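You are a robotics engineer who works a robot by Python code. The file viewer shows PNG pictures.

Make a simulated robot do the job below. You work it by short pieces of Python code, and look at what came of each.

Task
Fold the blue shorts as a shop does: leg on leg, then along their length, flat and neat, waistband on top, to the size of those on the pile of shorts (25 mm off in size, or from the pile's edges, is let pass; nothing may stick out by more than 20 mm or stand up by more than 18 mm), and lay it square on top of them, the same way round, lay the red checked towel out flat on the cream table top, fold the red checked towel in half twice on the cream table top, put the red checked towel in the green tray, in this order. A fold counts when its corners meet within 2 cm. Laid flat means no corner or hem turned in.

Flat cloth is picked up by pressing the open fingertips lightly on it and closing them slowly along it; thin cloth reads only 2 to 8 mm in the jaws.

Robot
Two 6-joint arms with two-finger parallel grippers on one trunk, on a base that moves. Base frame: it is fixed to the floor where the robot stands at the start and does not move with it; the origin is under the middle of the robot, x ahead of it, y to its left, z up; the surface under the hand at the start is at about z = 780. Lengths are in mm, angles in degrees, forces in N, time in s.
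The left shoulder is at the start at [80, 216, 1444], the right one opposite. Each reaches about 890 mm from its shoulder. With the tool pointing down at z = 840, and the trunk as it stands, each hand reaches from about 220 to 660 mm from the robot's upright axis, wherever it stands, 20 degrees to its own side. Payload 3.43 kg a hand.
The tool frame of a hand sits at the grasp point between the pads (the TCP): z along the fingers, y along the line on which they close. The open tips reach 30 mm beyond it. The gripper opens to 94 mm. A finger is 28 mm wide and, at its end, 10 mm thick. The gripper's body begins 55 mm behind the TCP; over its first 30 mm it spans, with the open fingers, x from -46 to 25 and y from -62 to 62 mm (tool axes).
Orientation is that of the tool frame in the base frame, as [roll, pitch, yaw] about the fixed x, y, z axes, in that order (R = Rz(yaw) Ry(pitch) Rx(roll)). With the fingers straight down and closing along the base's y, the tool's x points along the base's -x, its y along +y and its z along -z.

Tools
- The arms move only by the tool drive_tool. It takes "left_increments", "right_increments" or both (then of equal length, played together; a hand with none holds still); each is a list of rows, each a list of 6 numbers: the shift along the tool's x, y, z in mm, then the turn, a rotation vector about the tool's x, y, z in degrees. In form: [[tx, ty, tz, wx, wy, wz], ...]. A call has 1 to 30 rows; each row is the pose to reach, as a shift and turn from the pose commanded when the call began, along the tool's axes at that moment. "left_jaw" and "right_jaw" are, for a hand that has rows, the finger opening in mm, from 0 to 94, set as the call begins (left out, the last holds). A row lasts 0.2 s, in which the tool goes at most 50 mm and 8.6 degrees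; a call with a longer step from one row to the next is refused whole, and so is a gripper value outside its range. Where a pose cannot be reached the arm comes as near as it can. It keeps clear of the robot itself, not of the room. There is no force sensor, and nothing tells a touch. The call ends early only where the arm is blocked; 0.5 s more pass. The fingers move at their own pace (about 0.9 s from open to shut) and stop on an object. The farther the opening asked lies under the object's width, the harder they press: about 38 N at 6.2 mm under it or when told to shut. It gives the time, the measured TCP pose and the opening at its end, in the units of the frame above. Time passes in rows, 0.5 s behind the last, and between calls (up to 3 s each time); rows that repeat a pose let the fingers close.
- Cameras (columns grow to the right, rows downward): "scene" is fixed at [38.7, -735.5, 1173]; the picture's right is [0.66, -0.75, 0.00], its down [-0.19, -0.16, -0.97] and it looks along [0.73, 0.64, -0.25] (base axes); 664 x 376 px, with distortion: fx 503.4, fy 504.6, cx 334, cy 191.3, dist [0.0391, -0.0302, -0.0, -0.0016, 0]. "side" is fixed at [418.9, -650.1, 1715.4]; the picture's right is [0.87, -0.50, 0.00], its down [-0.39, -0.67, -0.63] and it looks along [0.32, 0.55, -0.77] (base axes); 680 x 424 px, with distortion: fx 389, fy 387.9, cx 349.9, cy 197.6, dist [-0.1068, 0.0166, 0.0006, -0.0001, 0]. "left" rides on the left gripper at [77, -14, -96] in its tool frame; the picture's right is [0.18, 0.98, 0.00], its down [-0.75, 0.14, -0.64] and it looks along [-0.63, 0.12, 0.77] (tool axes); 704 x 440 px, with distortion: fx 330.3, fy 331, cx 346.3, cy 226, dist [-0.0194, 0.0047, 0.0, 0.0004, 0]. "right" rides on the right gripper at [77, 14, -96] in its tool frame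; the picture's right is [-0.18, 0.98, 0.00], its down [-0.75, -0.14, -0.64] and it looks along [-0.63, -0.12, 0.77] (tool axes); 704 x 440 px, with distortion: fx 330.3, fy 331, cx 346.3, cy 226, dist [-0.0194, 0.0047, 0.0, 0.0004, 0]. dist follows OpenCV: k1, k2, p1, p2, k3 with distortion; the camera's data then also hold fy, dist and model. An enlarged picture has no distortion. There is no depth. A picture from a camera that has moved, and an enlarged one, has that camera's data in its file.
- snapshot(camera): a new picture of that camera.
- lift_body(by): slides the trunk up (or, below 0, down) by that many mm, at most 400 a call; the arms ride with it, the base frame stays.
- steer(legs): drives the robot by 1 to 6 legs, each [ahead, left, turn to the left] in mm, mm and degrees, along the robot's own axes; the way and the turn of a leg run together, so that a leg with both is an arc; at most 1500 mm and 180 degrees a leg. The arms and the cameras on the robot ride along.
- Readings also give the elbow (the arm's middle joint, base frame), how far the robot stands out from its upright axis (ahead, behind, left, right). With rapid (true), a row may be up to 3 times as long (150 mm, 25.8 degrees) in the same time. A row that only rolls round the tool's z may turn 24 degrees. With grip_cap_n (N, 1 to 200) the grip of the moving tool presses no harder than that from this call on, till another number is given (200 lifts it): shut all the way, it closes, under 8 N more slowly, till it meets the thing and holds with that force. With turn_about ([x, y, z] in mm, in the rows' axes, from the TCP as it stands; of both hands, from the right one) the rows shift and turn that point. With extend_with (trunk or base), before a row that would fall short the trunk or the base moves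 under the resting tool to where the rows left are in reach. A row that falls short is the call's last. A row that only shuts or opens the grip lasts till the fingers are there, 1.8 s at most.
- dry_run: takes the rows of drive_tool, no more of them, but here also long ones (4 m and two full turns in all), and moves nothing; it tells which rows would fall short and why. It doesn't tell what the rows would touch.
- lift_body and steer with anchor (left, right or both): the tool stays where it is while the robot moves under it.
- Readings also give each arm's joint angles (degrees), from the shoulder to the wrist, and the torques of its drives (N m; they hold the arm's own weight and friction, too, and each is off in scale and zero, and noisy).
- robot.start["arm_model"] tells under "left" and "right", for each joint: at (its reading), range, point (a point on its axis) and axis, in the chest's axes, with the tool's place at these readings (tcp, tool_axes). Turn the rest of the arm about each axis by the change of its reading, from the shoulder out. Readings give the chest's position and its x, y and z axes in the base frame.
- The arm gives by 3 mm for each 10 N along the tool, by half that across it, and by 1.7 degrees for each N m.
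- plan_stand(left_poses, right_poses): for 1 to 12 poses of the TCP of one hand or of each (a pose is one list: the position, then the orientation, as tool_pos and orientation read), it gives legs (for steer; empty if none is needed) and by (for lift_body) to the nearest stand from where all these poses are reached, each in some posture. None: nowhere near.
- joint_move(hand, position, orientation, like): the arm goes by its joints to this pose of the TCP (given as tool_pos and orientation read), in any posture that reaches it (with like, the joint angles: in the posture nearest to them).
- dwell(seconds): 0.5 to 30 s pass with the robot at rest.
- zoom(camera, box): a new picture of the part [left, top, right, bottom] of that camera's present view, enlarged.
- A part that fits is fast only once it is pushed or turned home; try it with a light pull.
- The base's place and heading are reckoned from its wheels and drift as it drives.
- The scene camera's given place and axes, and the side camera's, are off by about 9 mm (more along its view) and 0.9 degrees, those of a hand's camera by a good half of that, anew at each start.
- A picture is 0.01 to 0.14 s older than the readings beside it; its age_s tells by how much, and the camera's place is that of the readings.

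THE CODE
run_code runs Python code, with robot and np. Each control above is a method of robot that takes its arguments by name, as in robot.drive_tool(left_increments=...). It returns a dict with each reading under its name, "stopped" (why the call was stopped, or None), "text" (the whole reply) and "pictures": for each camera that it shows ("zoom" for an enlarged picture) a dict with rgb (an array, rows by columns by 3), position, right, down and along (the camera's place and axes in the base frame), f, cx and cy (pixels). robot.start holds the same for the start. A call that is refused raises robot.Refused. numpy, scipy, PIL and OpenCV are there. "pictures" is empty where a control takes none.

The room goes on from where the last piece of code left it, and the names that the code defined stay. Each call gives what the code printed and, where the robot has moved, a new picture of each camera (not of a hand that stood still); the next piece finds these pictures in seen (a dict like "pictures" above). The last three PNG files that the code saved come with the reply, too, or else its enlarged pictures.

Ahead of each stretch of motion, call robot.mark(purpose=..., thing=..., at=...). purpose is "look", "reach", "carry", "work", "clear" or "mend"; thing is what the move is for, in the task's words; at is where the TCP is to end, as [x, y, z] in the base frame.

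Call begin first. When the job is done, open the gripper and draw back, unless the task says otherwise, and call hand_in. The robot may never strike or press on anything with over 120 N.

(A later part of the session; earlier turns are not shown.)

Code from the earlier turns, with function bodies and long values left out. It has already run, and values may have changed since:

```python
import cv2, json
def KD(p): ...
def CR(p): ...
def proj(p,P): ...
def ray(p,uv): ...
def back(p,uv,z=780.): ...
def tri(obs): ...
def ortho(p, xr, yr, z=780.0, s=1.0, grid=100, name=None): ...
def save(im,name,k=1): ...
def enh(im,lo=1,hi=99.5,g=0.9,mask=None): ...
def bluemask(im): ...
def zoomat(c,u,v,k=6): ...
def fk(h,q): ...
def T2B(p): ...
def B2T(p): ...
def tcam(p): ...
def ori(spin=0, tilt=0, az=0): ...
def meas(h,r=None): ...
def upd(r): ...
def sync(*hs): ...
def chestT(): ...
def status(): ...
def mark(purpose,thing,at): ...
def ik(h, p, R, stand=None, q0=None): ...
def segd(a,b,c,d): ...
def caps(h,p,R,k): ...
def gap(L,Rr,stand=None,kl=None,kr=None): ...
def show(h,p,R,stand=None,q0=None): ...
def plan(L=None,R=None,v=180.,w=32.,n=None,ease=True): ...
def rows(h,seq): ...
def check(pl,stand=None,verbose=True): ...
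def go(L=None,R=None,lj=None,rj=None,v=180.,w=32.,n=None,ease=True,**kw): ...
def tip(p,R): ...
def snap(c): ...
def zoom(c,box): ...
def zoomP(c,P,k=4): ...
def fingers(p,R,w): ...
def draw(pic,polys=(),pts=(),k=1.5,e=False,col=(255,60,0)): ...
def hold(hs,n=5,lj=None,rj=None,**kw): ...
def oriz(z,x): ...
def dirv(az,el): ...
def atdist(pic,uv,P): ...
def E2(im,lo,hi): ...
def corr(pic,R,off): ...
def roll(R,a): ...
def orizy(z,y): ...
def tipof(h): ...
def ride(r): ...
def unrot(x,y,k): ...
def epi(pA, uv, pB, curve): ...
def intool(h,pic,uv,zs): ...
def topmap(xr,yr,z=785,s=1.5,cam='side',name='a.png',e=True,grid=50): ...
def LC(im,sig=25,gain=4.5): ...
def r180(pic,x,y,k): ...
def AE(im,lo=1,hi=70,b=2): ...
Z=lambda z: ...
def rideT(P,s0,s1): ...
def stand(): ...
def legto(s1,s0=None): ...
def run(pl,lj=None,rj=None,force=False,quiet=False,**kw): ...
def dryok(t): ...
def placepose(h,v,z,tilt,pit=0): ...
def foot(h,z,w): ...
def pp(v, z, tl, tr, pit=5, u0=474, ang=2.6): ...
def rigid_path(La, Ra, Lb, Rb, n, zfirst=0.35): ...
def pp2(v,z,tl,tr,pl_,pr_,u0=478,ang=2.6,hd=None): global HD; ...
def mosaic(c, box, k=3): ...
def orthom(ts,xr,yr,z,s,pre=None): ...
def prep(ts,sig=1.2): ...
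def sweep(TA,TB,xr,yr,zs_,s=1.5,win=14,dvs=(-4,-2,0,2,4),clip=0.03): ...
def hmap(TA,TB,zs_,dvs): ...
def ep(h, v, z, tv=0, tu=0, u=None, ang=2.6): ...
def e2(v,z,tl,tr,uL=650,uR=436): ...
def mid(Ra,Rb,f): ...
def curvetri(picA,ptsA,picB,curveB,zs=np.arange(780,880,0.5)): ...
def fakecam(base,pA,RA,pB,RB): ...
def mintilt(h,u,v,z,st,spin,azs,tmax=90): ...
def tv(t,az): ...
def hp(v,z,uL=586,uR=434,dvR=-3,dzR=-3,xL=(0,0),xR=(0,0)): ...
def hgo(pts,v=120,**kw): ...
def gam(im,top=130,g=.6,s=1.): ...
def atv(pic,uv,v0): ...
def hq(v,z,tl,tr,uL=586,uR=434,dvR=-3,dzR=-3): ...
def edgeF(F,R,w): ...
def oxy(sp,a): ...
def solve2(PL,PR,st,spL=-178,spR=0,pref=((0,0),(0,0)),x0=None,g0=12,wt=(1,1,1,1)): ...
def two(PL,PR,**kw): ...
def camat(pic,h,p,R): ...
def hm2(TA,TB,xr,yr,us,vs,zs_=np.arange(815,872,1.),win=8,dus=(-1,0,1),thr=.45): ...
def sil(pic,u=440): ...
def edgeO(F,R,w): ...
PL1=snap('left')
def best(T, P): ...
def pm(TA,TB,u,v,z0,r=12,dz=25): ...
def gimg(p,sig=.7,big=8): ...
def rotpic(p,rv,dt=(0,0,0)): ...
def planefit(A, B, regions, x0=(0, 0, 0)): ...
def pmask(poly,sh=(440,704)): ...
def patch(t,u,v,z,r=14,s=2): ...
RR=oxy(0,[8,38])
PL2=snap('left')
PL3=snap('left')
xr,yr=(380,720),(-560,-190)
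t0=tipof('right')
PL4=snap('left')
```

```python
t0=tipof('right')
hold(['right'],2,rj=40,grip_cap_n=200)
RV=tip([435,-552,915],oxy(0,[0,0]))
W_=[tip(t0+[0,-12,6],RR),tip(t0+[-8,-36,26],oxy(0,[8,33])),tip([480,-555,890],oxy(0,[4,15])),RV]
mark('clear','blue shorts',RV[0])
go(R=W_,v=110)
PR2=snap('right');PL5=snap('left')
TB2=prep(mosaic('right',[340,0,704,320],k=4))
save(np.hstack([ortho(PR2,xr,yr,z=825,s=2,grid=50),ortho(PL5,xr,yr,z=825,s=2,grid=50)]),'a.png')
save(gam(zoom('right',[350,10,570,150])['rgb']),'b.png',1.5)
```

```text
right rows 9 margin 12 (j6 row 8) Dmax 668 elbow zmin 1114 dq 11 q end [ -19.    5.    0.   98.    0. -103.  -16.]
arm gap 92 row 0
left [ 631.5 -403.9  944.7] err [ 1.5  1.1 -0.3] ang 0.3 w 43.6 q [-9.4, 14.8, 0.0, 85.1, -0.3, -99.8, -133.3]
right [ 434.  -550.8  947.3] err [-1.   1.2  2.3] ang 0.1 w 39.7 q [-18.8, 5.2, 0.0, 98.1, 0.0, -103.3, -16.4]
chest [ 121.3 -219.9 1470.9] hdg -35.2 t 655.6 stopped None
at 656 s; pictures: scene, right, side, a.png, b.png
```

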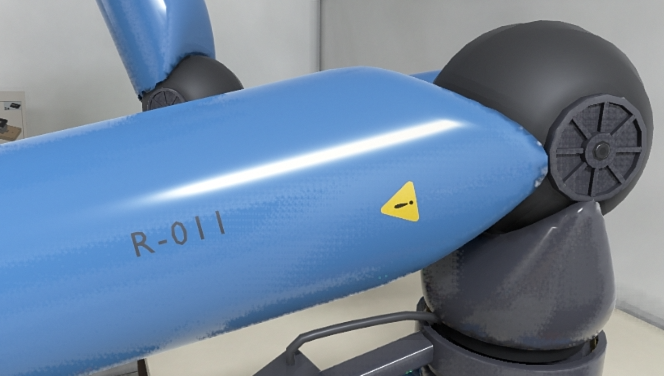

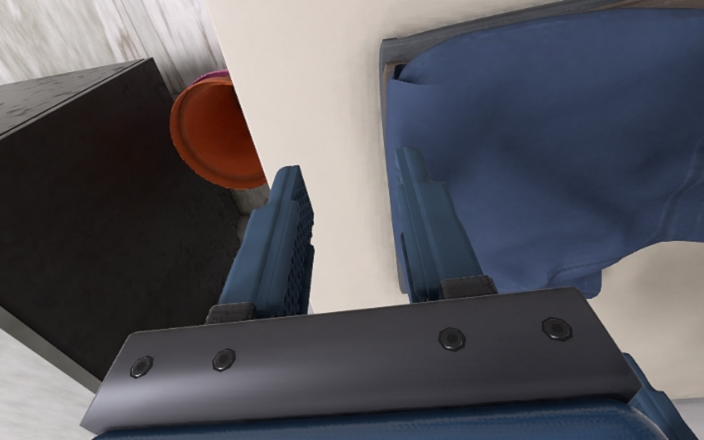

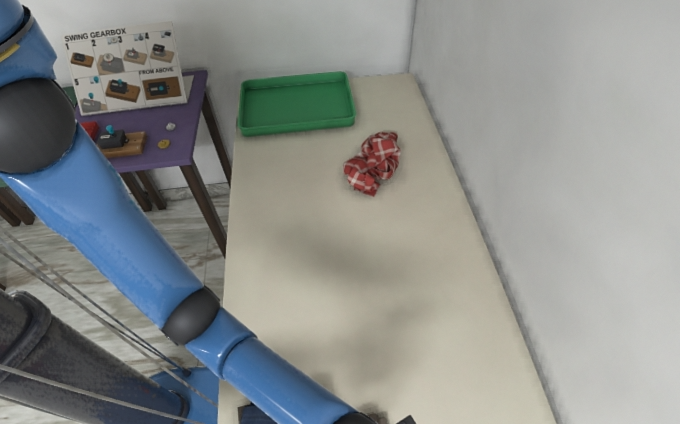

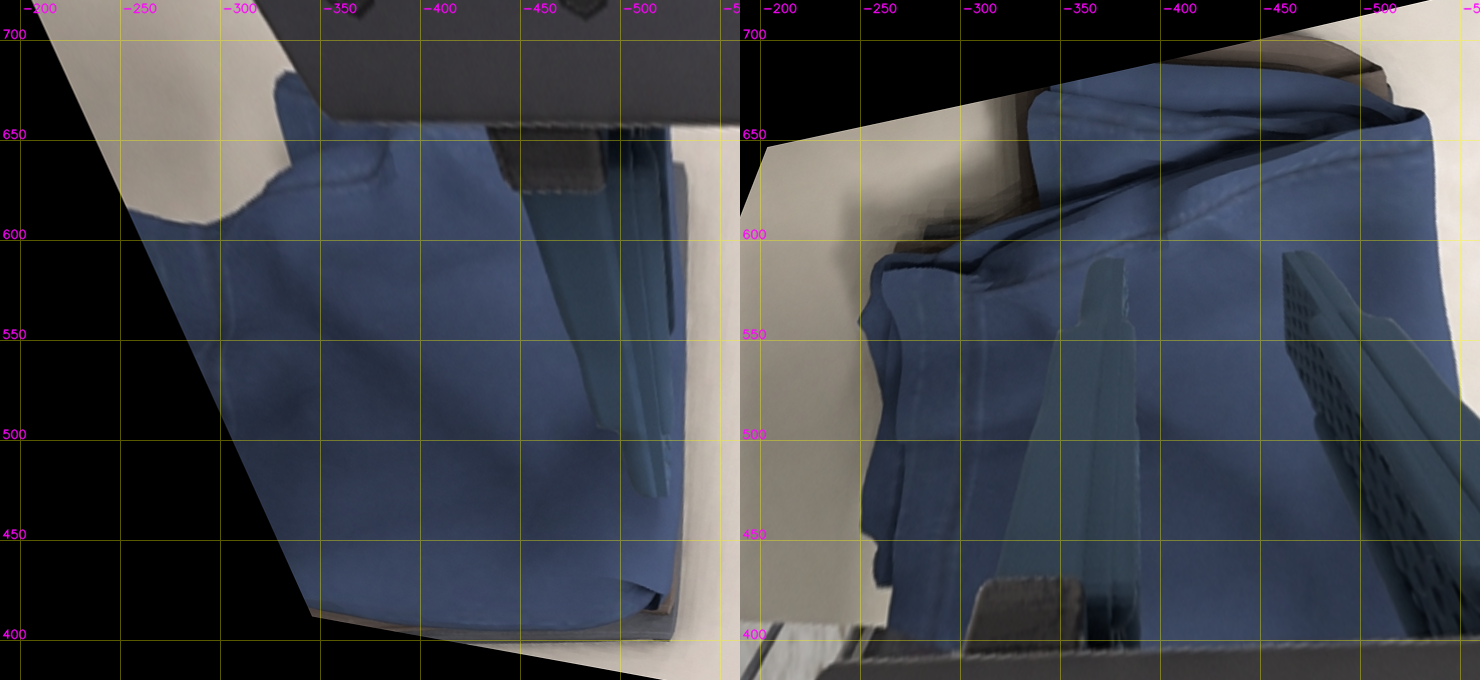

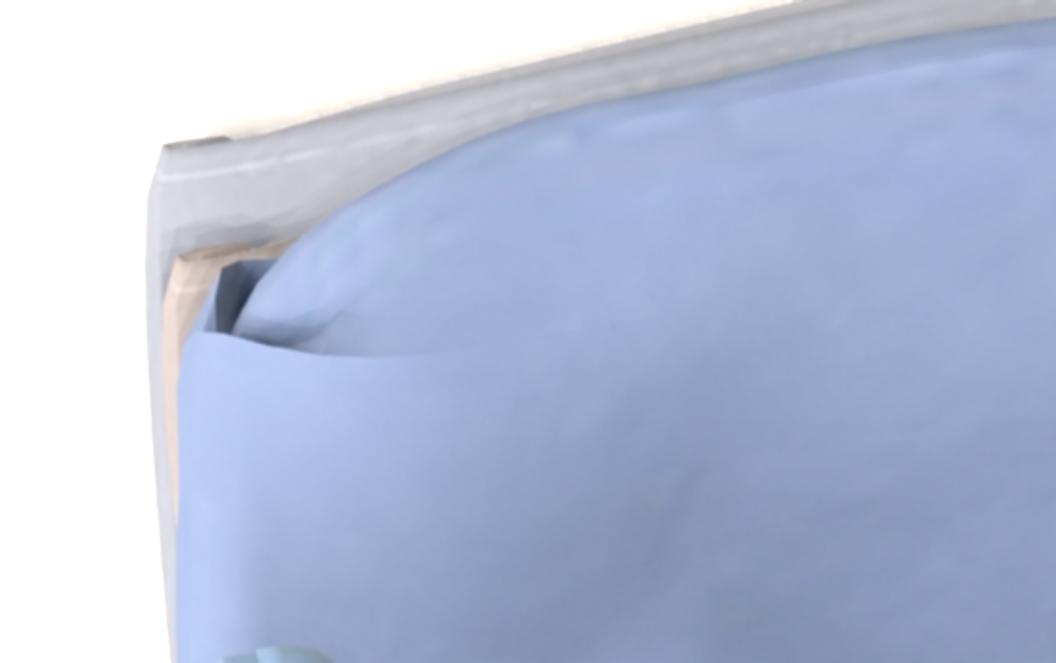

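```python
TL2=prep(mosaic('left',[60,0,560,330],k=4))
RL,RR=two([632,-478,915],[435,-488,915])
mark('reach','blue shorts',RR[0])
go(L=[RL],R=[RR],lj=0,rj=0,quiet=True,n=5)
PL6=snap('left');PR3=snap('right')
TB3=prep(mosaic('right',[260,0,704,320],k=4)); TL3=prep(mosaic('left',[0,0,480,330],k=4))
xR=planefit(PR3,PR2,[(pmask([(4,14),(100,14),(118,58),(4,80)]),0.)])
TB2c=[rotpic(t,xR) for t in TB2]
xr,yr=(395,700),(-545,-215)
hm2(TB3,TB2c,xr,yr,[412,420,430,440,460,480,500,520,550,580,610],list(range(-300,-521,-20)),dus=(0,1,2))
hm2(TL2,TL3,xr,yr,[425,440,460,480,500,520,550,580,600,615,630,645,660],list(range(-280,-521,-20)))
save(np.hstack([ortho(PR3,(380,720),(-560,-190),z=825,s=2,grid=50),ortho(PL6,(380,720),(-560,-190),z=825,s=2,grid=50)]),'a.png')
```

```text
[632, -478, 915] [435, -488, 915] [ 0. -0. -0. -0.] 0.0 54
turn [0.2 0.  0.1] [0.8] [1.]
[0.298, 0.245, 0.204]
       -300    -320    -340    -360    -380    -400    -420    -440    -460    -480    -500    -520
412       .       .       .       . 866(56)       .       .       . 847(48)       . 842(51)       .
420       .       .       . 844(47)       . 842(52) 843(56) 845(54) 850(56) 854(55) 867(51) 857(51)
430       .       .       . 844(61)       . 843(63) 844(71) 845(56) 849(58) 853(68) 859(47) 862(58)
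440       .       .       . 840(53) 839(65) 841(60) 841(56) 843(48) 845(57) 851(65) 855(51) 862(75)
460       .       . 830(47) 833(58) 834(68) 835(62)       . 836(56) 840(60)       .       .       .
480       .       . 827(53) 832(58) 833(65)       . 831(52) 832(57) 834(49)       .       .       .
500 824(77) 826(64) 829(62) 835(52) 834(59) 835(64) 834(54) 835(75)       .       .       .       .
520 833(87) 832(66) 830(77) 833(62) 836(54) 837(66) 839(61) 834(66)       .       .       .       .
550 830(87) 831(76) 833(72) 838(72) 842(84) 841(74) 835(68) 833(56) 834(79)       .       .       .
580 835(90) 836(78) 843(78) 844(76) 825(75) 832(88) 832(86) 834(88) 854(72)       .       .       .
610 825(51) 829(49) 834(51) 838(85) 838(85) 843(83) 835(87) 838(90)       .       .       .       .
[0.351, 0.372, 0.343]
       -280    -300    -320    -340    -360    -380    -400    -420    -440    -460    -480    -500    -520
425 825(84) 825(81)       .       .       .       . 845(85) 842(88) 840(86) 841(90)       .       .       .
440 827(82) 822(89) 824(70)       .       .       . 850(73) 852(77) 834(80) 839(87) 839(69)       .       .
460 826(78) 821(93) 821(50)       .       .       . 870(80) 869(74) 831(72) 826(68) 836(73)       .       .
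480 824(81) 821(94) 822(56)       .       .       . 827(59) 827(67) 830(83) 831(63)       .       .       .
500 819(65) 824(77) 821(78)       .       .       . 828(74) 831(75) 833(68) 830(80)       .       .       .
520 832(54) 830(86) 830(79) 822(58)       .       . 835(80) 834(80) 831(82) 829(66)       .       .       .
550 826(83) 825(93) 826(91) 831(77)       .       . 834(77) 830(74) 830(65)       .       .       .       .
580 833(91) 833(91) 829(81) 840(86) 841(51)       . 829(74) 830(86) 829(89)       .       .       . 817(49)
600 843(87) 845(83) 820(90) 825(75) 840(88)       . 840(71) 832(71) 836(85) 832(46) 830(66)       .       .
615       .       .       . 835(86) 837(75) 837(85) 840(78) 840(68) 837(88) 833(84) 833(73) 837(81) 837(50)
630       .       .       .       . 824(91) 837(79) 839(77) 845(91) 838(79) 836(87) 838(88) 843(84) 839(65)
645       .       .       .       . 823(83) 829(83) 830(85) 827(95) 821(79) 841(79) 843(89) 845(88) 837(76)
660       .       .       .       . 824(90)       . 818(93) 824(95) 815(92) 820(92) 820(84) 827(88) 841(74)
at 657 s; pictures: scene, right, left, side, a.png
```

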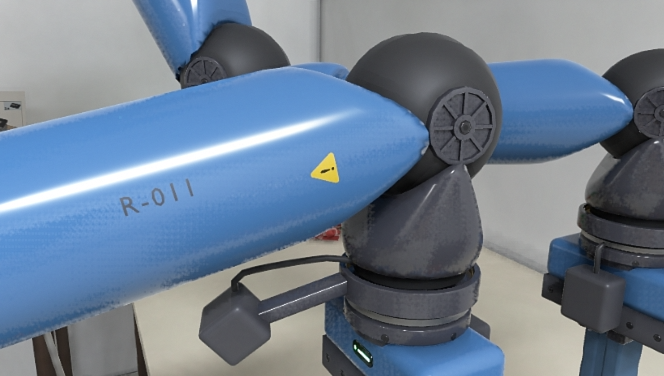

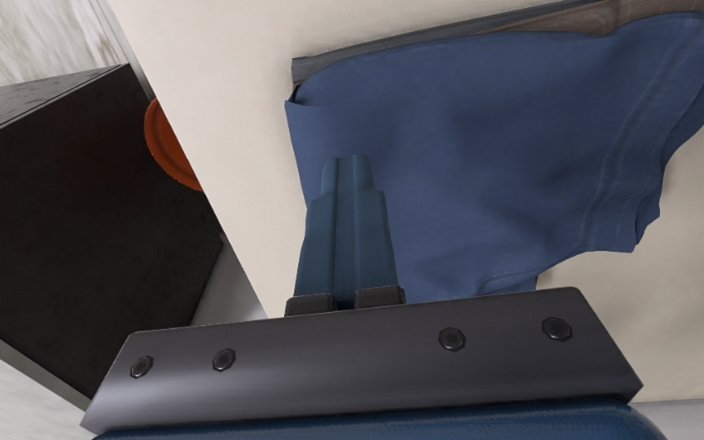

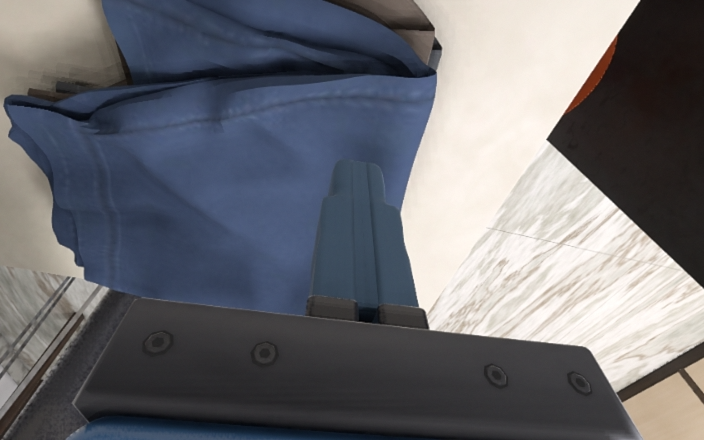

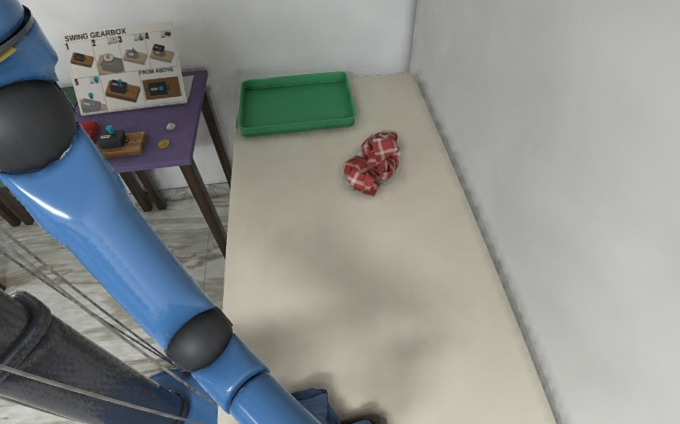

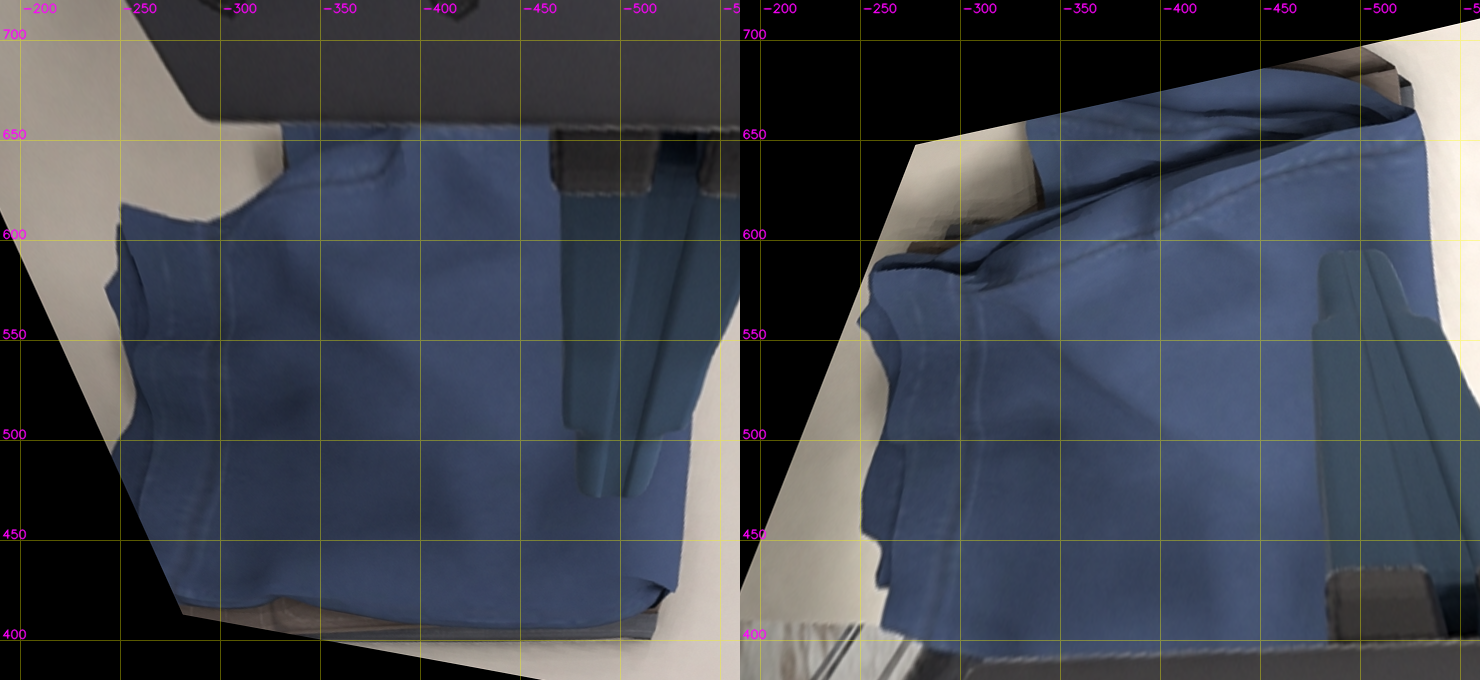

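```python
hm2(TB3,TB2c,(395,480),(-545,-440),[410,415,420,425,430,435,440,445,450,460],list(range(-460,-531,-7)),dus=(0,.667,1)[::2],win=4,zs_=np.arange(820,880,1.),thr=.4)
z3=zoom('right',[270,45,390,120]); 
def lc(im,clip=4):
    l=cv2.cvtColor(im,cv2.COLOR_RGB2LAB);l[...,0]=cv2.createCLAHE(clip,(4,4)).apply(l[...,0]);return cv2.cvtColor(l,cv2.COLOR_LAB2RGB)
t2=best(TB2,[422,-515,850])[0]
save(np.vstack([lc(z3['rgb']),lc(t2['rgb'])]),'a.png',1.3)
for P in [(419,-523,808),(403,-520,790),(421,-515,850),(425,-505,850),(422,-525,850)]: pm(TB3,TB2c,*P,r=6)
```

```text
[0.386, 0.308]
       -460    -467    -474    -481    -488    -495    -502    -509    -516    -523    -530
410 846(57) 850(41) 871(51)       .       . 829(48) 842(62) 874(47)       .       .       .
415 849(50) 850(70) 850(65) 850(61) 838(55)       . 872(71) 870(66) 833(85)       .       .
420 851(57) 852(69) 854(51) 852(65) 854(64)       . 868(58) 864(74) 858(62)       .       .
425 850(54) 827(58) 831(53) 854(66) 827(65) 858(40) 861(51) 859(67) 858(66) 848(49)       .
430 849(65) 851(67) 852(73) 853(78) 856(56) 857(55) 858(55) 857(51) 860(56) 835(59)       .
435 848(63) 849(76) 850(88) 852(83) 855(59) 856(52) 859(47) 857(44) 865(75) 830(67)       .
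440 824(63) 846(73) 849(79) 852(66) 853(60) 855(63) 855(65) 855(55) 864(78) 827(71)       .
445 843(62) 845(70) 847(62) 850(62) 853(55) 853(45) 855(60) 854(43) 861(74) 831(50)       .
450 842(68) 844(66) 843(55) 850(56) 828(42) 862(43)       . 879(57) 863(78) 831(67)       .
460 839(70) 841(67) 836(60) 843(59)       .       .       .       . 829(66) 825(72)       .
(419, -523, 808) -> [ 413.8 -518.8  828. ] c 0.68 du 2.0 edge 107 175
(403, -520, 790) -> [ 403. -520.  790.] c 0.98 du -1.0 edge 131 136
(421, -515, 850) -> [ 424.3 -517.2  840. ] c 0.81 du -2.5 edge 145 93
(425, -505, 850) -> [ 424.  -504.5  853. ] c 0.85 du -1.0 edge 159 83
(422, -525, 850) -> [ 430.3 -531.7  825. ] c 0.85 du -3.0 edge 84 89
at 657 s; pictures: a.png
```

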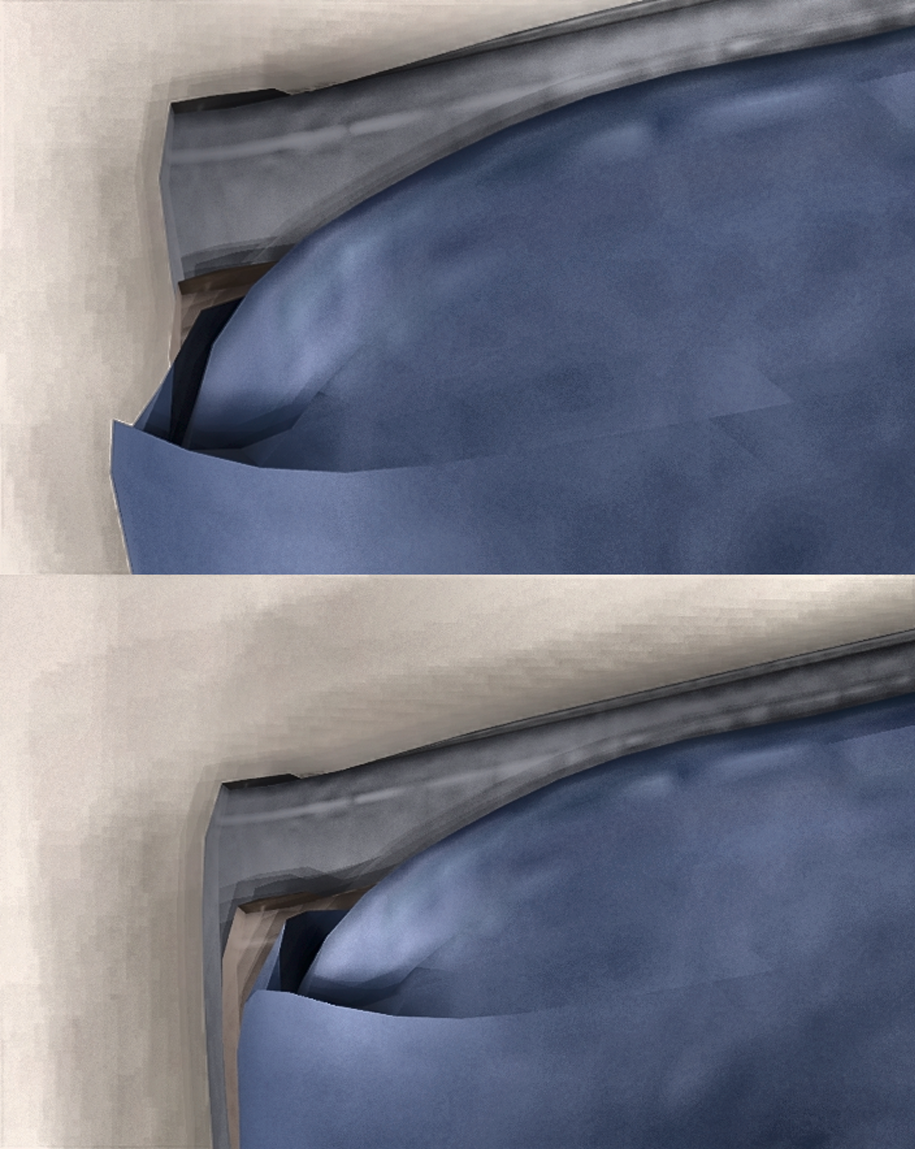

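```python
RR=oxy(0,[0,0]);RL=oxy(-178,[0,-8])
mark('work','blue shorts',tip([428,-503,826],RR)[0])
go(R=[tip([429,-500,875],RR),tip([428,-503,840],RR)],v=110,quiet=True)
go(R=[tip([428,-504,825],RR)],v=30)
PRp=snap('right');save(lc(zoom('right',[230,50,470,200])['rgb'],3),'a.png',1.4)
```

```text
right rows 4 margin 25 (j6 row 0) Dmax 554 elbow zmin 1111 dq 1 q end [-26.   3.   0.  85.  -0. -87. -10.]
arm gap 87 row 0
left [ 632.4 -475.2  945.9] err [0.4 2.8 0.9] ang 0.3 w 0.2 q [-15.3, 24.5, 0.0, 70.7, -0.4, -95.1, -127.4]
right [ 427.3 -502.5  859.2] err [-0.7  1.5  4.2] ang 0.2 w 0.1 q [-25.6, 2.7, 0.0, 85.2, 0.1, -87.7, -9.6]
chest [ 120.6 -219.3 1473.2] hdg -35.2 t 659.7 stopped None
at 660 s; pictures: scene, right, side, a.png
```

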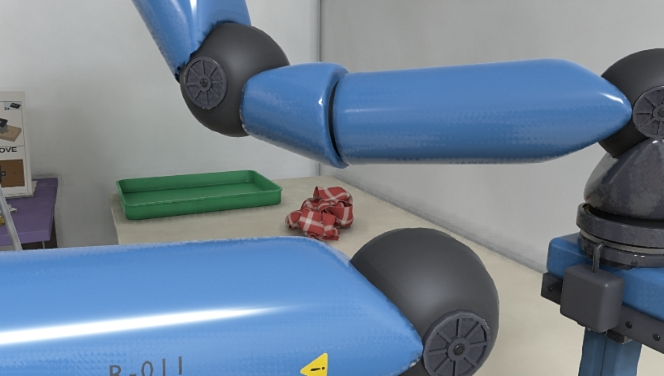

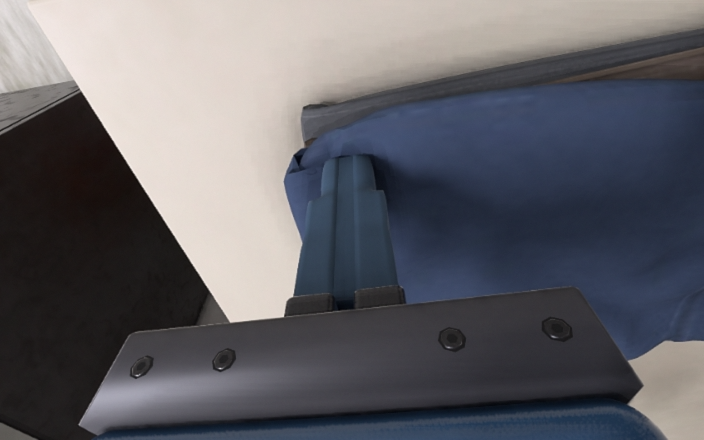

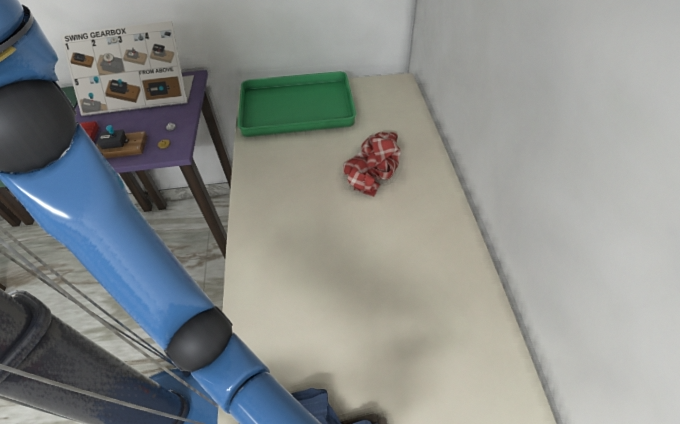

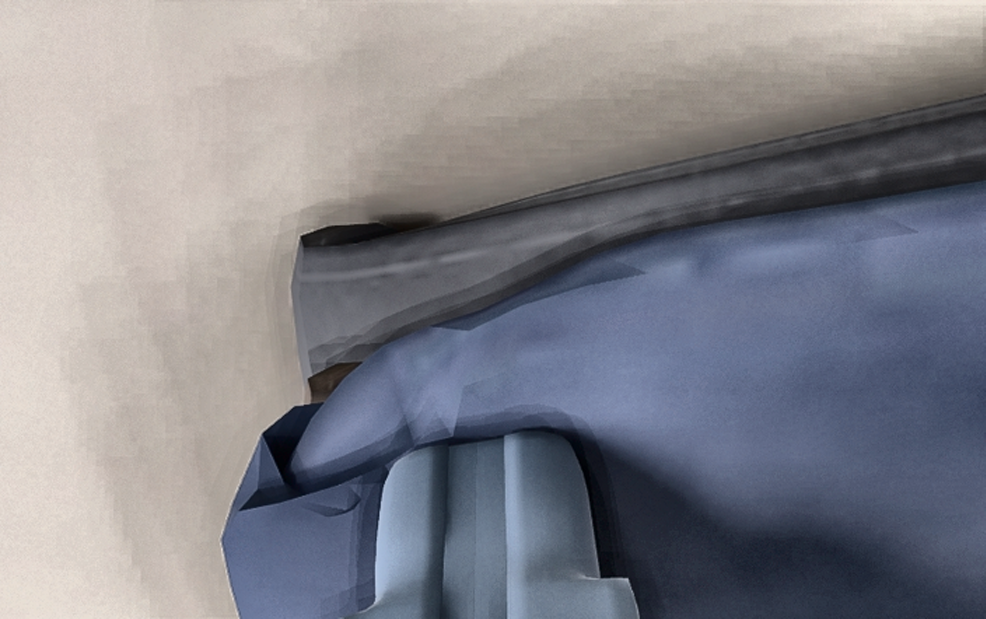

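```python
mark('clear','blue shorts',tip([435,-488,915],RR)[0])
go(R=[tip([428,-504,868],RR),tip([435,-488,915],RR)],v=100,quiet=True)
PR4=snap('right');TB4=prep(mosaic('right',[260,0,704,320],k=4))
z4=zoom('right',[270,45,390,120])
save(np.vstack([lc(z3['rgb']),lc(z4['rgb'])]),'a.png',1.3)
print(PR3['position'],PR4['position'])
```

```text
[ 357.2 -473.1 1044.5] [ 356.6 -473.1 1044.2]
at 661 s; pictures: scene, right, side, a.png
```

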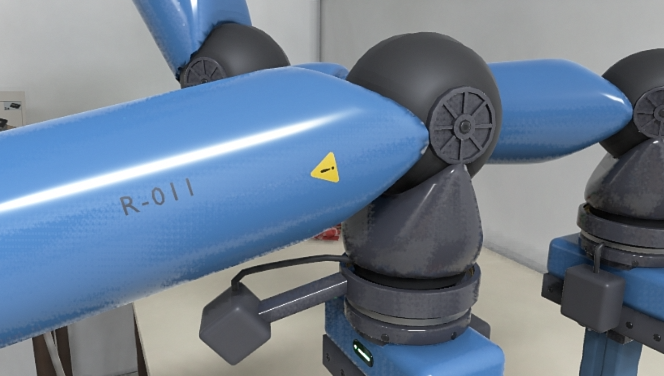

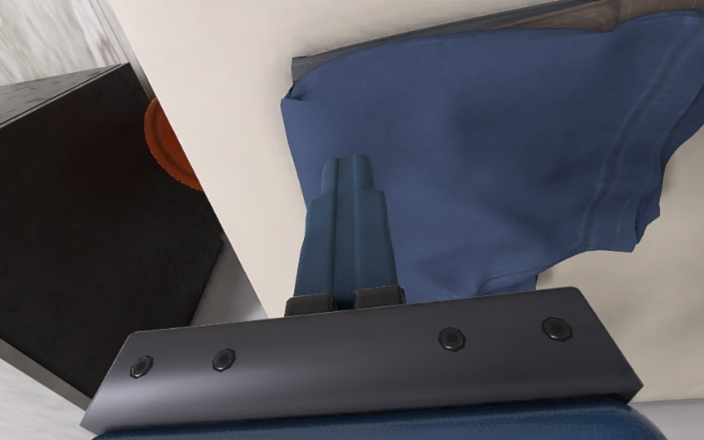

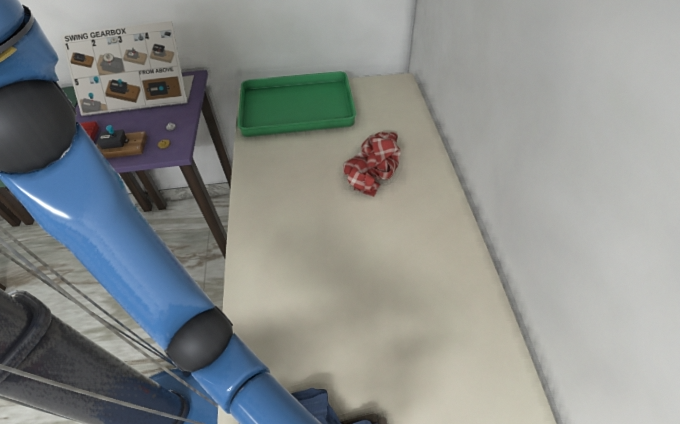

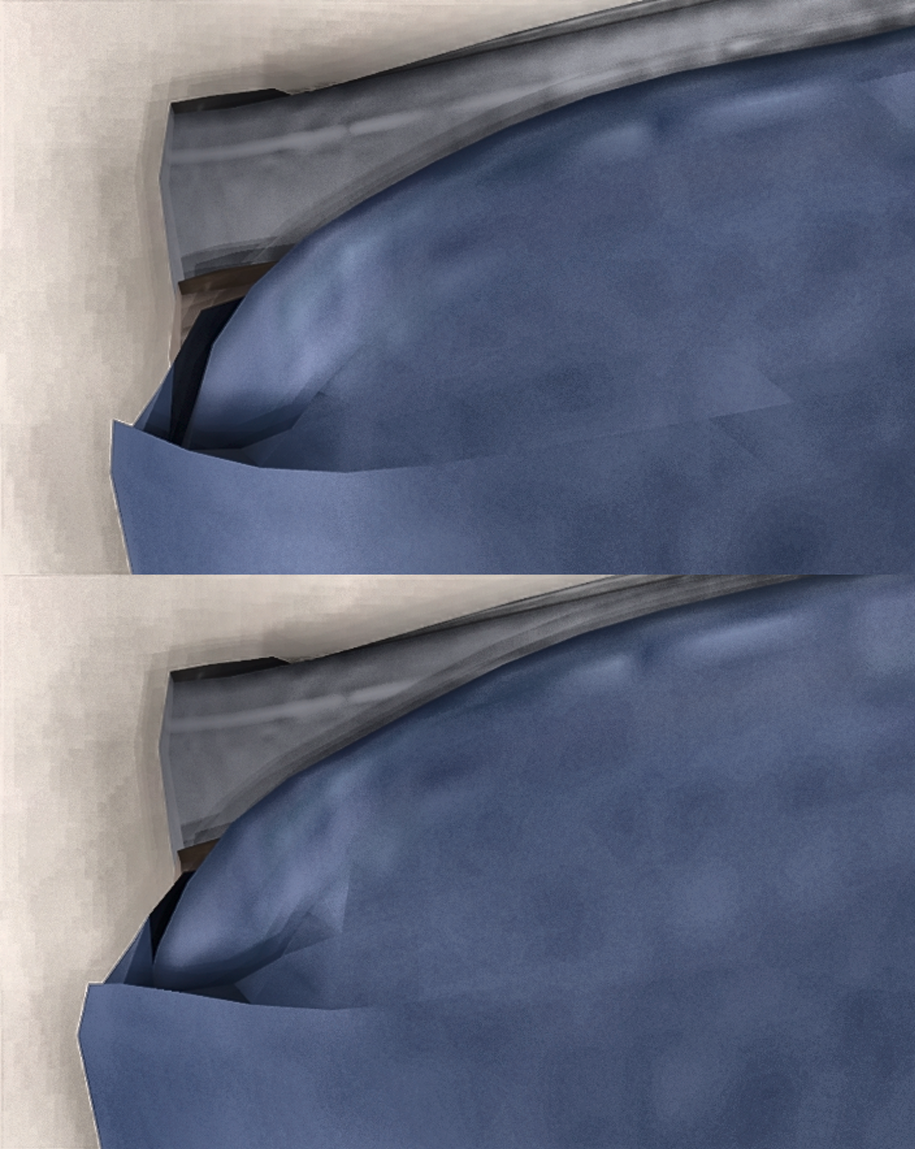

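```python
mark('look','blue shorts',tip([435,-552,915],RR)[0])
go(R=[tip([435,-552,915],RR)],v=120,quiet=True)
PR5=snap('right');TB5=prep(mosaic('right',[340,0,704,320],k=4))
xR=planefit(PR4,PR5,[(pmask([(4,14),(100,14),(118,58),(4,80)]),0.)])
TB5c=[rotpic(t,xR) for t in TB5]
hm2(TB4,TB5c,(395,700),(-545,-215),[412,420,430,440,460,480,500,520,550,580,610],list(range(-300,-521,-20)),dus=(-1,0,1))
hm2(TB4,TB5c,(395,480),(-545,-440),[410,415,420,425,430,435,440,445,450,460],list(range(-460,-531,-7)),dus=(-1,0,1),win=4,zs_=np.arange(820,880,1.),thr=.4)
for P in [(403,-520,790),(425,-505,850)]: pm(TB4,TB5c,*P,r=6)
```

```text
turn [ 0.   0.1 -0. ] [1.] [1.]
[0.295, 0.347, 0.357]
       -300    -320    -340    -360    -380    -400    -420    -440    -460    -480    -500    -520
412       .       .       . 845(94) 840(92) 839(80) 839(80) 842(86) 844(83) 847(66) 843(67) 846(57)
420       .       . 815(68) 845(87) 840(83) 844(71) 844(78) 844(83) 847(80) 849(83) 846(71) 837(69)
430       .       . 815(49) 845(68) 844(72) 844(70) 845(79) 845(84) 847(76) 849(86) 851(67) 835(82)
440       .       . 839(59) 842(70) 842(84) 843(69) 842(70) 843(79) 845(77) 848(75)       . 835(75)
460       .       . 834(63) 838(68) 839(70) 840(76) 840(56) 838(77) 843(70)       .       . 846(68)
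480       . 831(65) 837(59) 837(62) 837(70) 838(67) 838(70) 838(77) 839(68)       .       .       .
500 826(62) 831(85) 834(69) 839(71) 839(66) 838(78)       . 838(70) 838(48)       .       .       .
520 836(81) 838(79) 833(78) 837(74) 838(72) 839(68) 842(69) 838(69) 836(45)       .       .       .
550 835(91) 835(92) 836(79) 840(82) 845(88) 842(86) 838(84) 862(72) 837(53)       .       .       .
580 841(92) 841(86) 846(75) 846(81) 840(80) 836(88) 836(90) 837(95) 837(60)       .       .       .
610       . 828(50) 835(54) 841(82) 845(98) 847(90) 844(90) 843(93) 859(65)       .       .       .
[0.444, 0.541, 0.544]
       -460    -467    -474    -481    -488    -495    -502    -509    -516    -523    -530
410 842(89) 844(84) 846(79) 845(71) 843(81) 843(81) 839(73) 836(84)       .       .       .
415 846(87) 848(85) 847(89) 848(78) 848(78) 845(63) 845(71) 847(78) 835(82)       .       .
420 847(79) 848(86) 849(90) 849(85) 849(82) 851(83) 853(87) 847(88) 844(89) 835(73)       .
425 848(77) 848(84) 848(82) 850(86) 850(80) 851(82) 852(84) 846(89) 845(88) 832(89)       .
430 847(68) 848(84) 848(90) 849(93) 850(80) 852(58) 852(64) 833(69) 833(74) 833(93)       .
435 847(69) 847(83) 847(86) 849(89) 850(65) 831(45) 849(59) 851(66) 846(59) 835(90)       .
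440 845(77) 845(83) 846(67) 848(80) 848(63) 832(40) 854(53) 851(76) 847(71) 836(77) 835(92)
445 844(80) 845(85) 847(52) 847(77) 845(62)       . 850(43) 852(66) 848(65) 841(72) 833(95)
450 844(76) 844(78) 846(68) 848(80)       . 849(43)       . 879(57) 848(77) 837(71) 833(96)
460 844(71) 844(81)       .       . 843(47) 847(67)       . 844(46) 850(82) 845(83) 833(85)
(403, -520, 790) -> [ 402.3 -519.3  794. ] c 0.93 du 0.0 edge 132 143
(425, -505, 850) -> [ 424.3 -504.7  852. ] c 0.95 du 0.5 edge 162 91
at 662 s; pictures: scene, right, side, 1421_zoom.png, 1422_zoom.png, 1423_zoom.png
```

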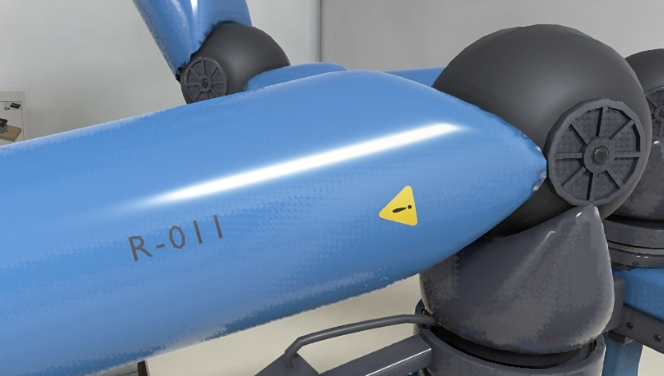

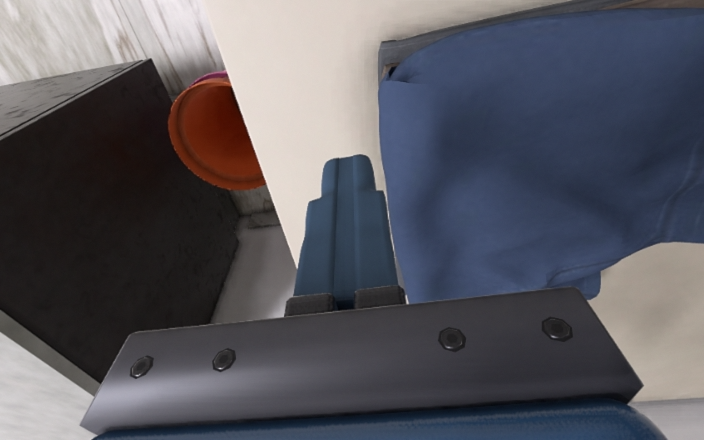

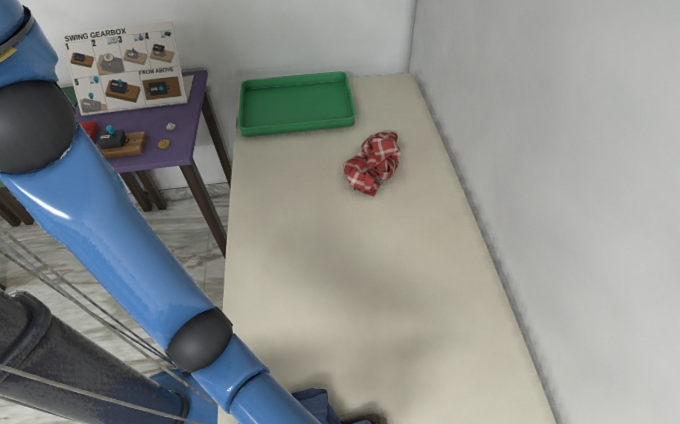

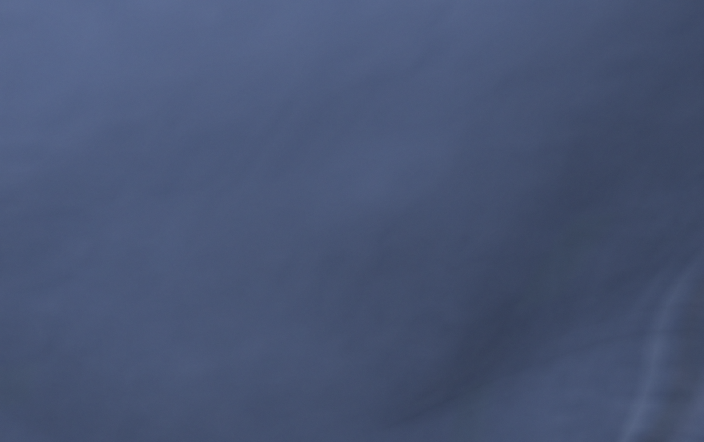

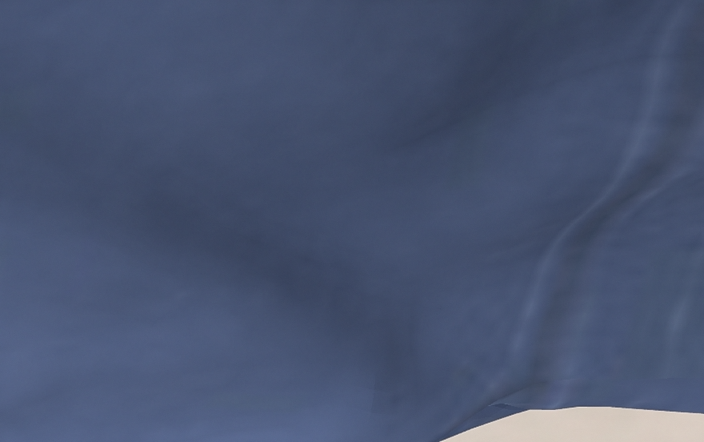

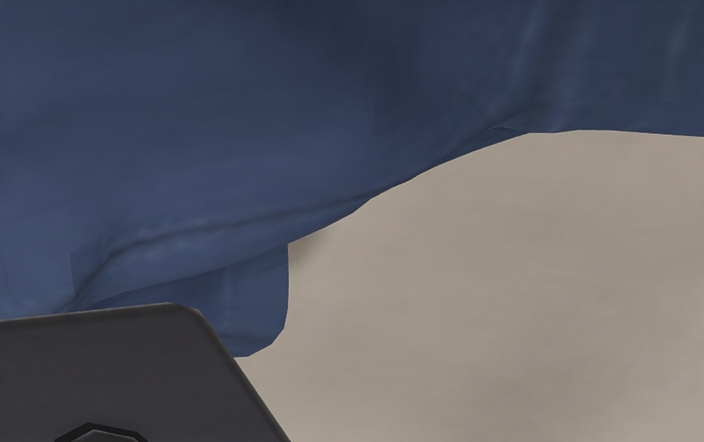

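```python
RL=oxy(-178,[0,-6]);RR=oxy(0,[0,0])
show('left',*tip([636,-500,828],RL))
mark('work','blue shorts',tip([636,-500,828],RL)[0])
go(L=[tip([635,-496,880],RL),tip([636,-500,845],RL)],R=[tip([434,-505,882],RR),tip([432,-490,845],RR)],v=110,quiet=True)
go(L=[tip([636,-501,828],RL)],R=[tip([432,-491,825],RR)],v=35)
save(np.vstack([lc(zoom('left',[230,50,470,200])['rgb'],3),lc(zoom('right',[230,50,470,200])['rgb'],3)]),'a.png',1.2)
```

```text
left [ 636. -497.  858.] q [ -15.   28.    0.   48.    4.  -72. -129.] margin 43(j6) D 651 elbow z 1171 OK
left rows 4 margin 40 (j6 row 0) Dmax 651 elbow zmin 1167 dq 2 q end [ -15.   28.    0.   48.    4.  -72. -129.]
right rows 4 margin 25 (j6 row 0) Dmax 556 elbow zmin 1112 dq 1 q end [-28.   3.   0.  84.   0. -87.  -8.]
arm gap 65 row 0
left [ 637.2 -496.2  859.4] err [1.2 1.6 1.6] ang 0.3 w 0.2 q [-14.6, 28.2, 0.0, 48.7, 4.0, -72.3, -129.1]
right [ 432.5 -488.8  856.7] err [0.5 2.2 1.7] ang 0.1 w 0.1 q [-27.8, 3.0, 0.0, 84.6, 0.0, -87.5, -7.4]
chest [ 121.9 -218.7 1472.3] hdg -35.2 t 665.0 stopped None
at 665 s; pictures: scene, right, left, side, a.png
```

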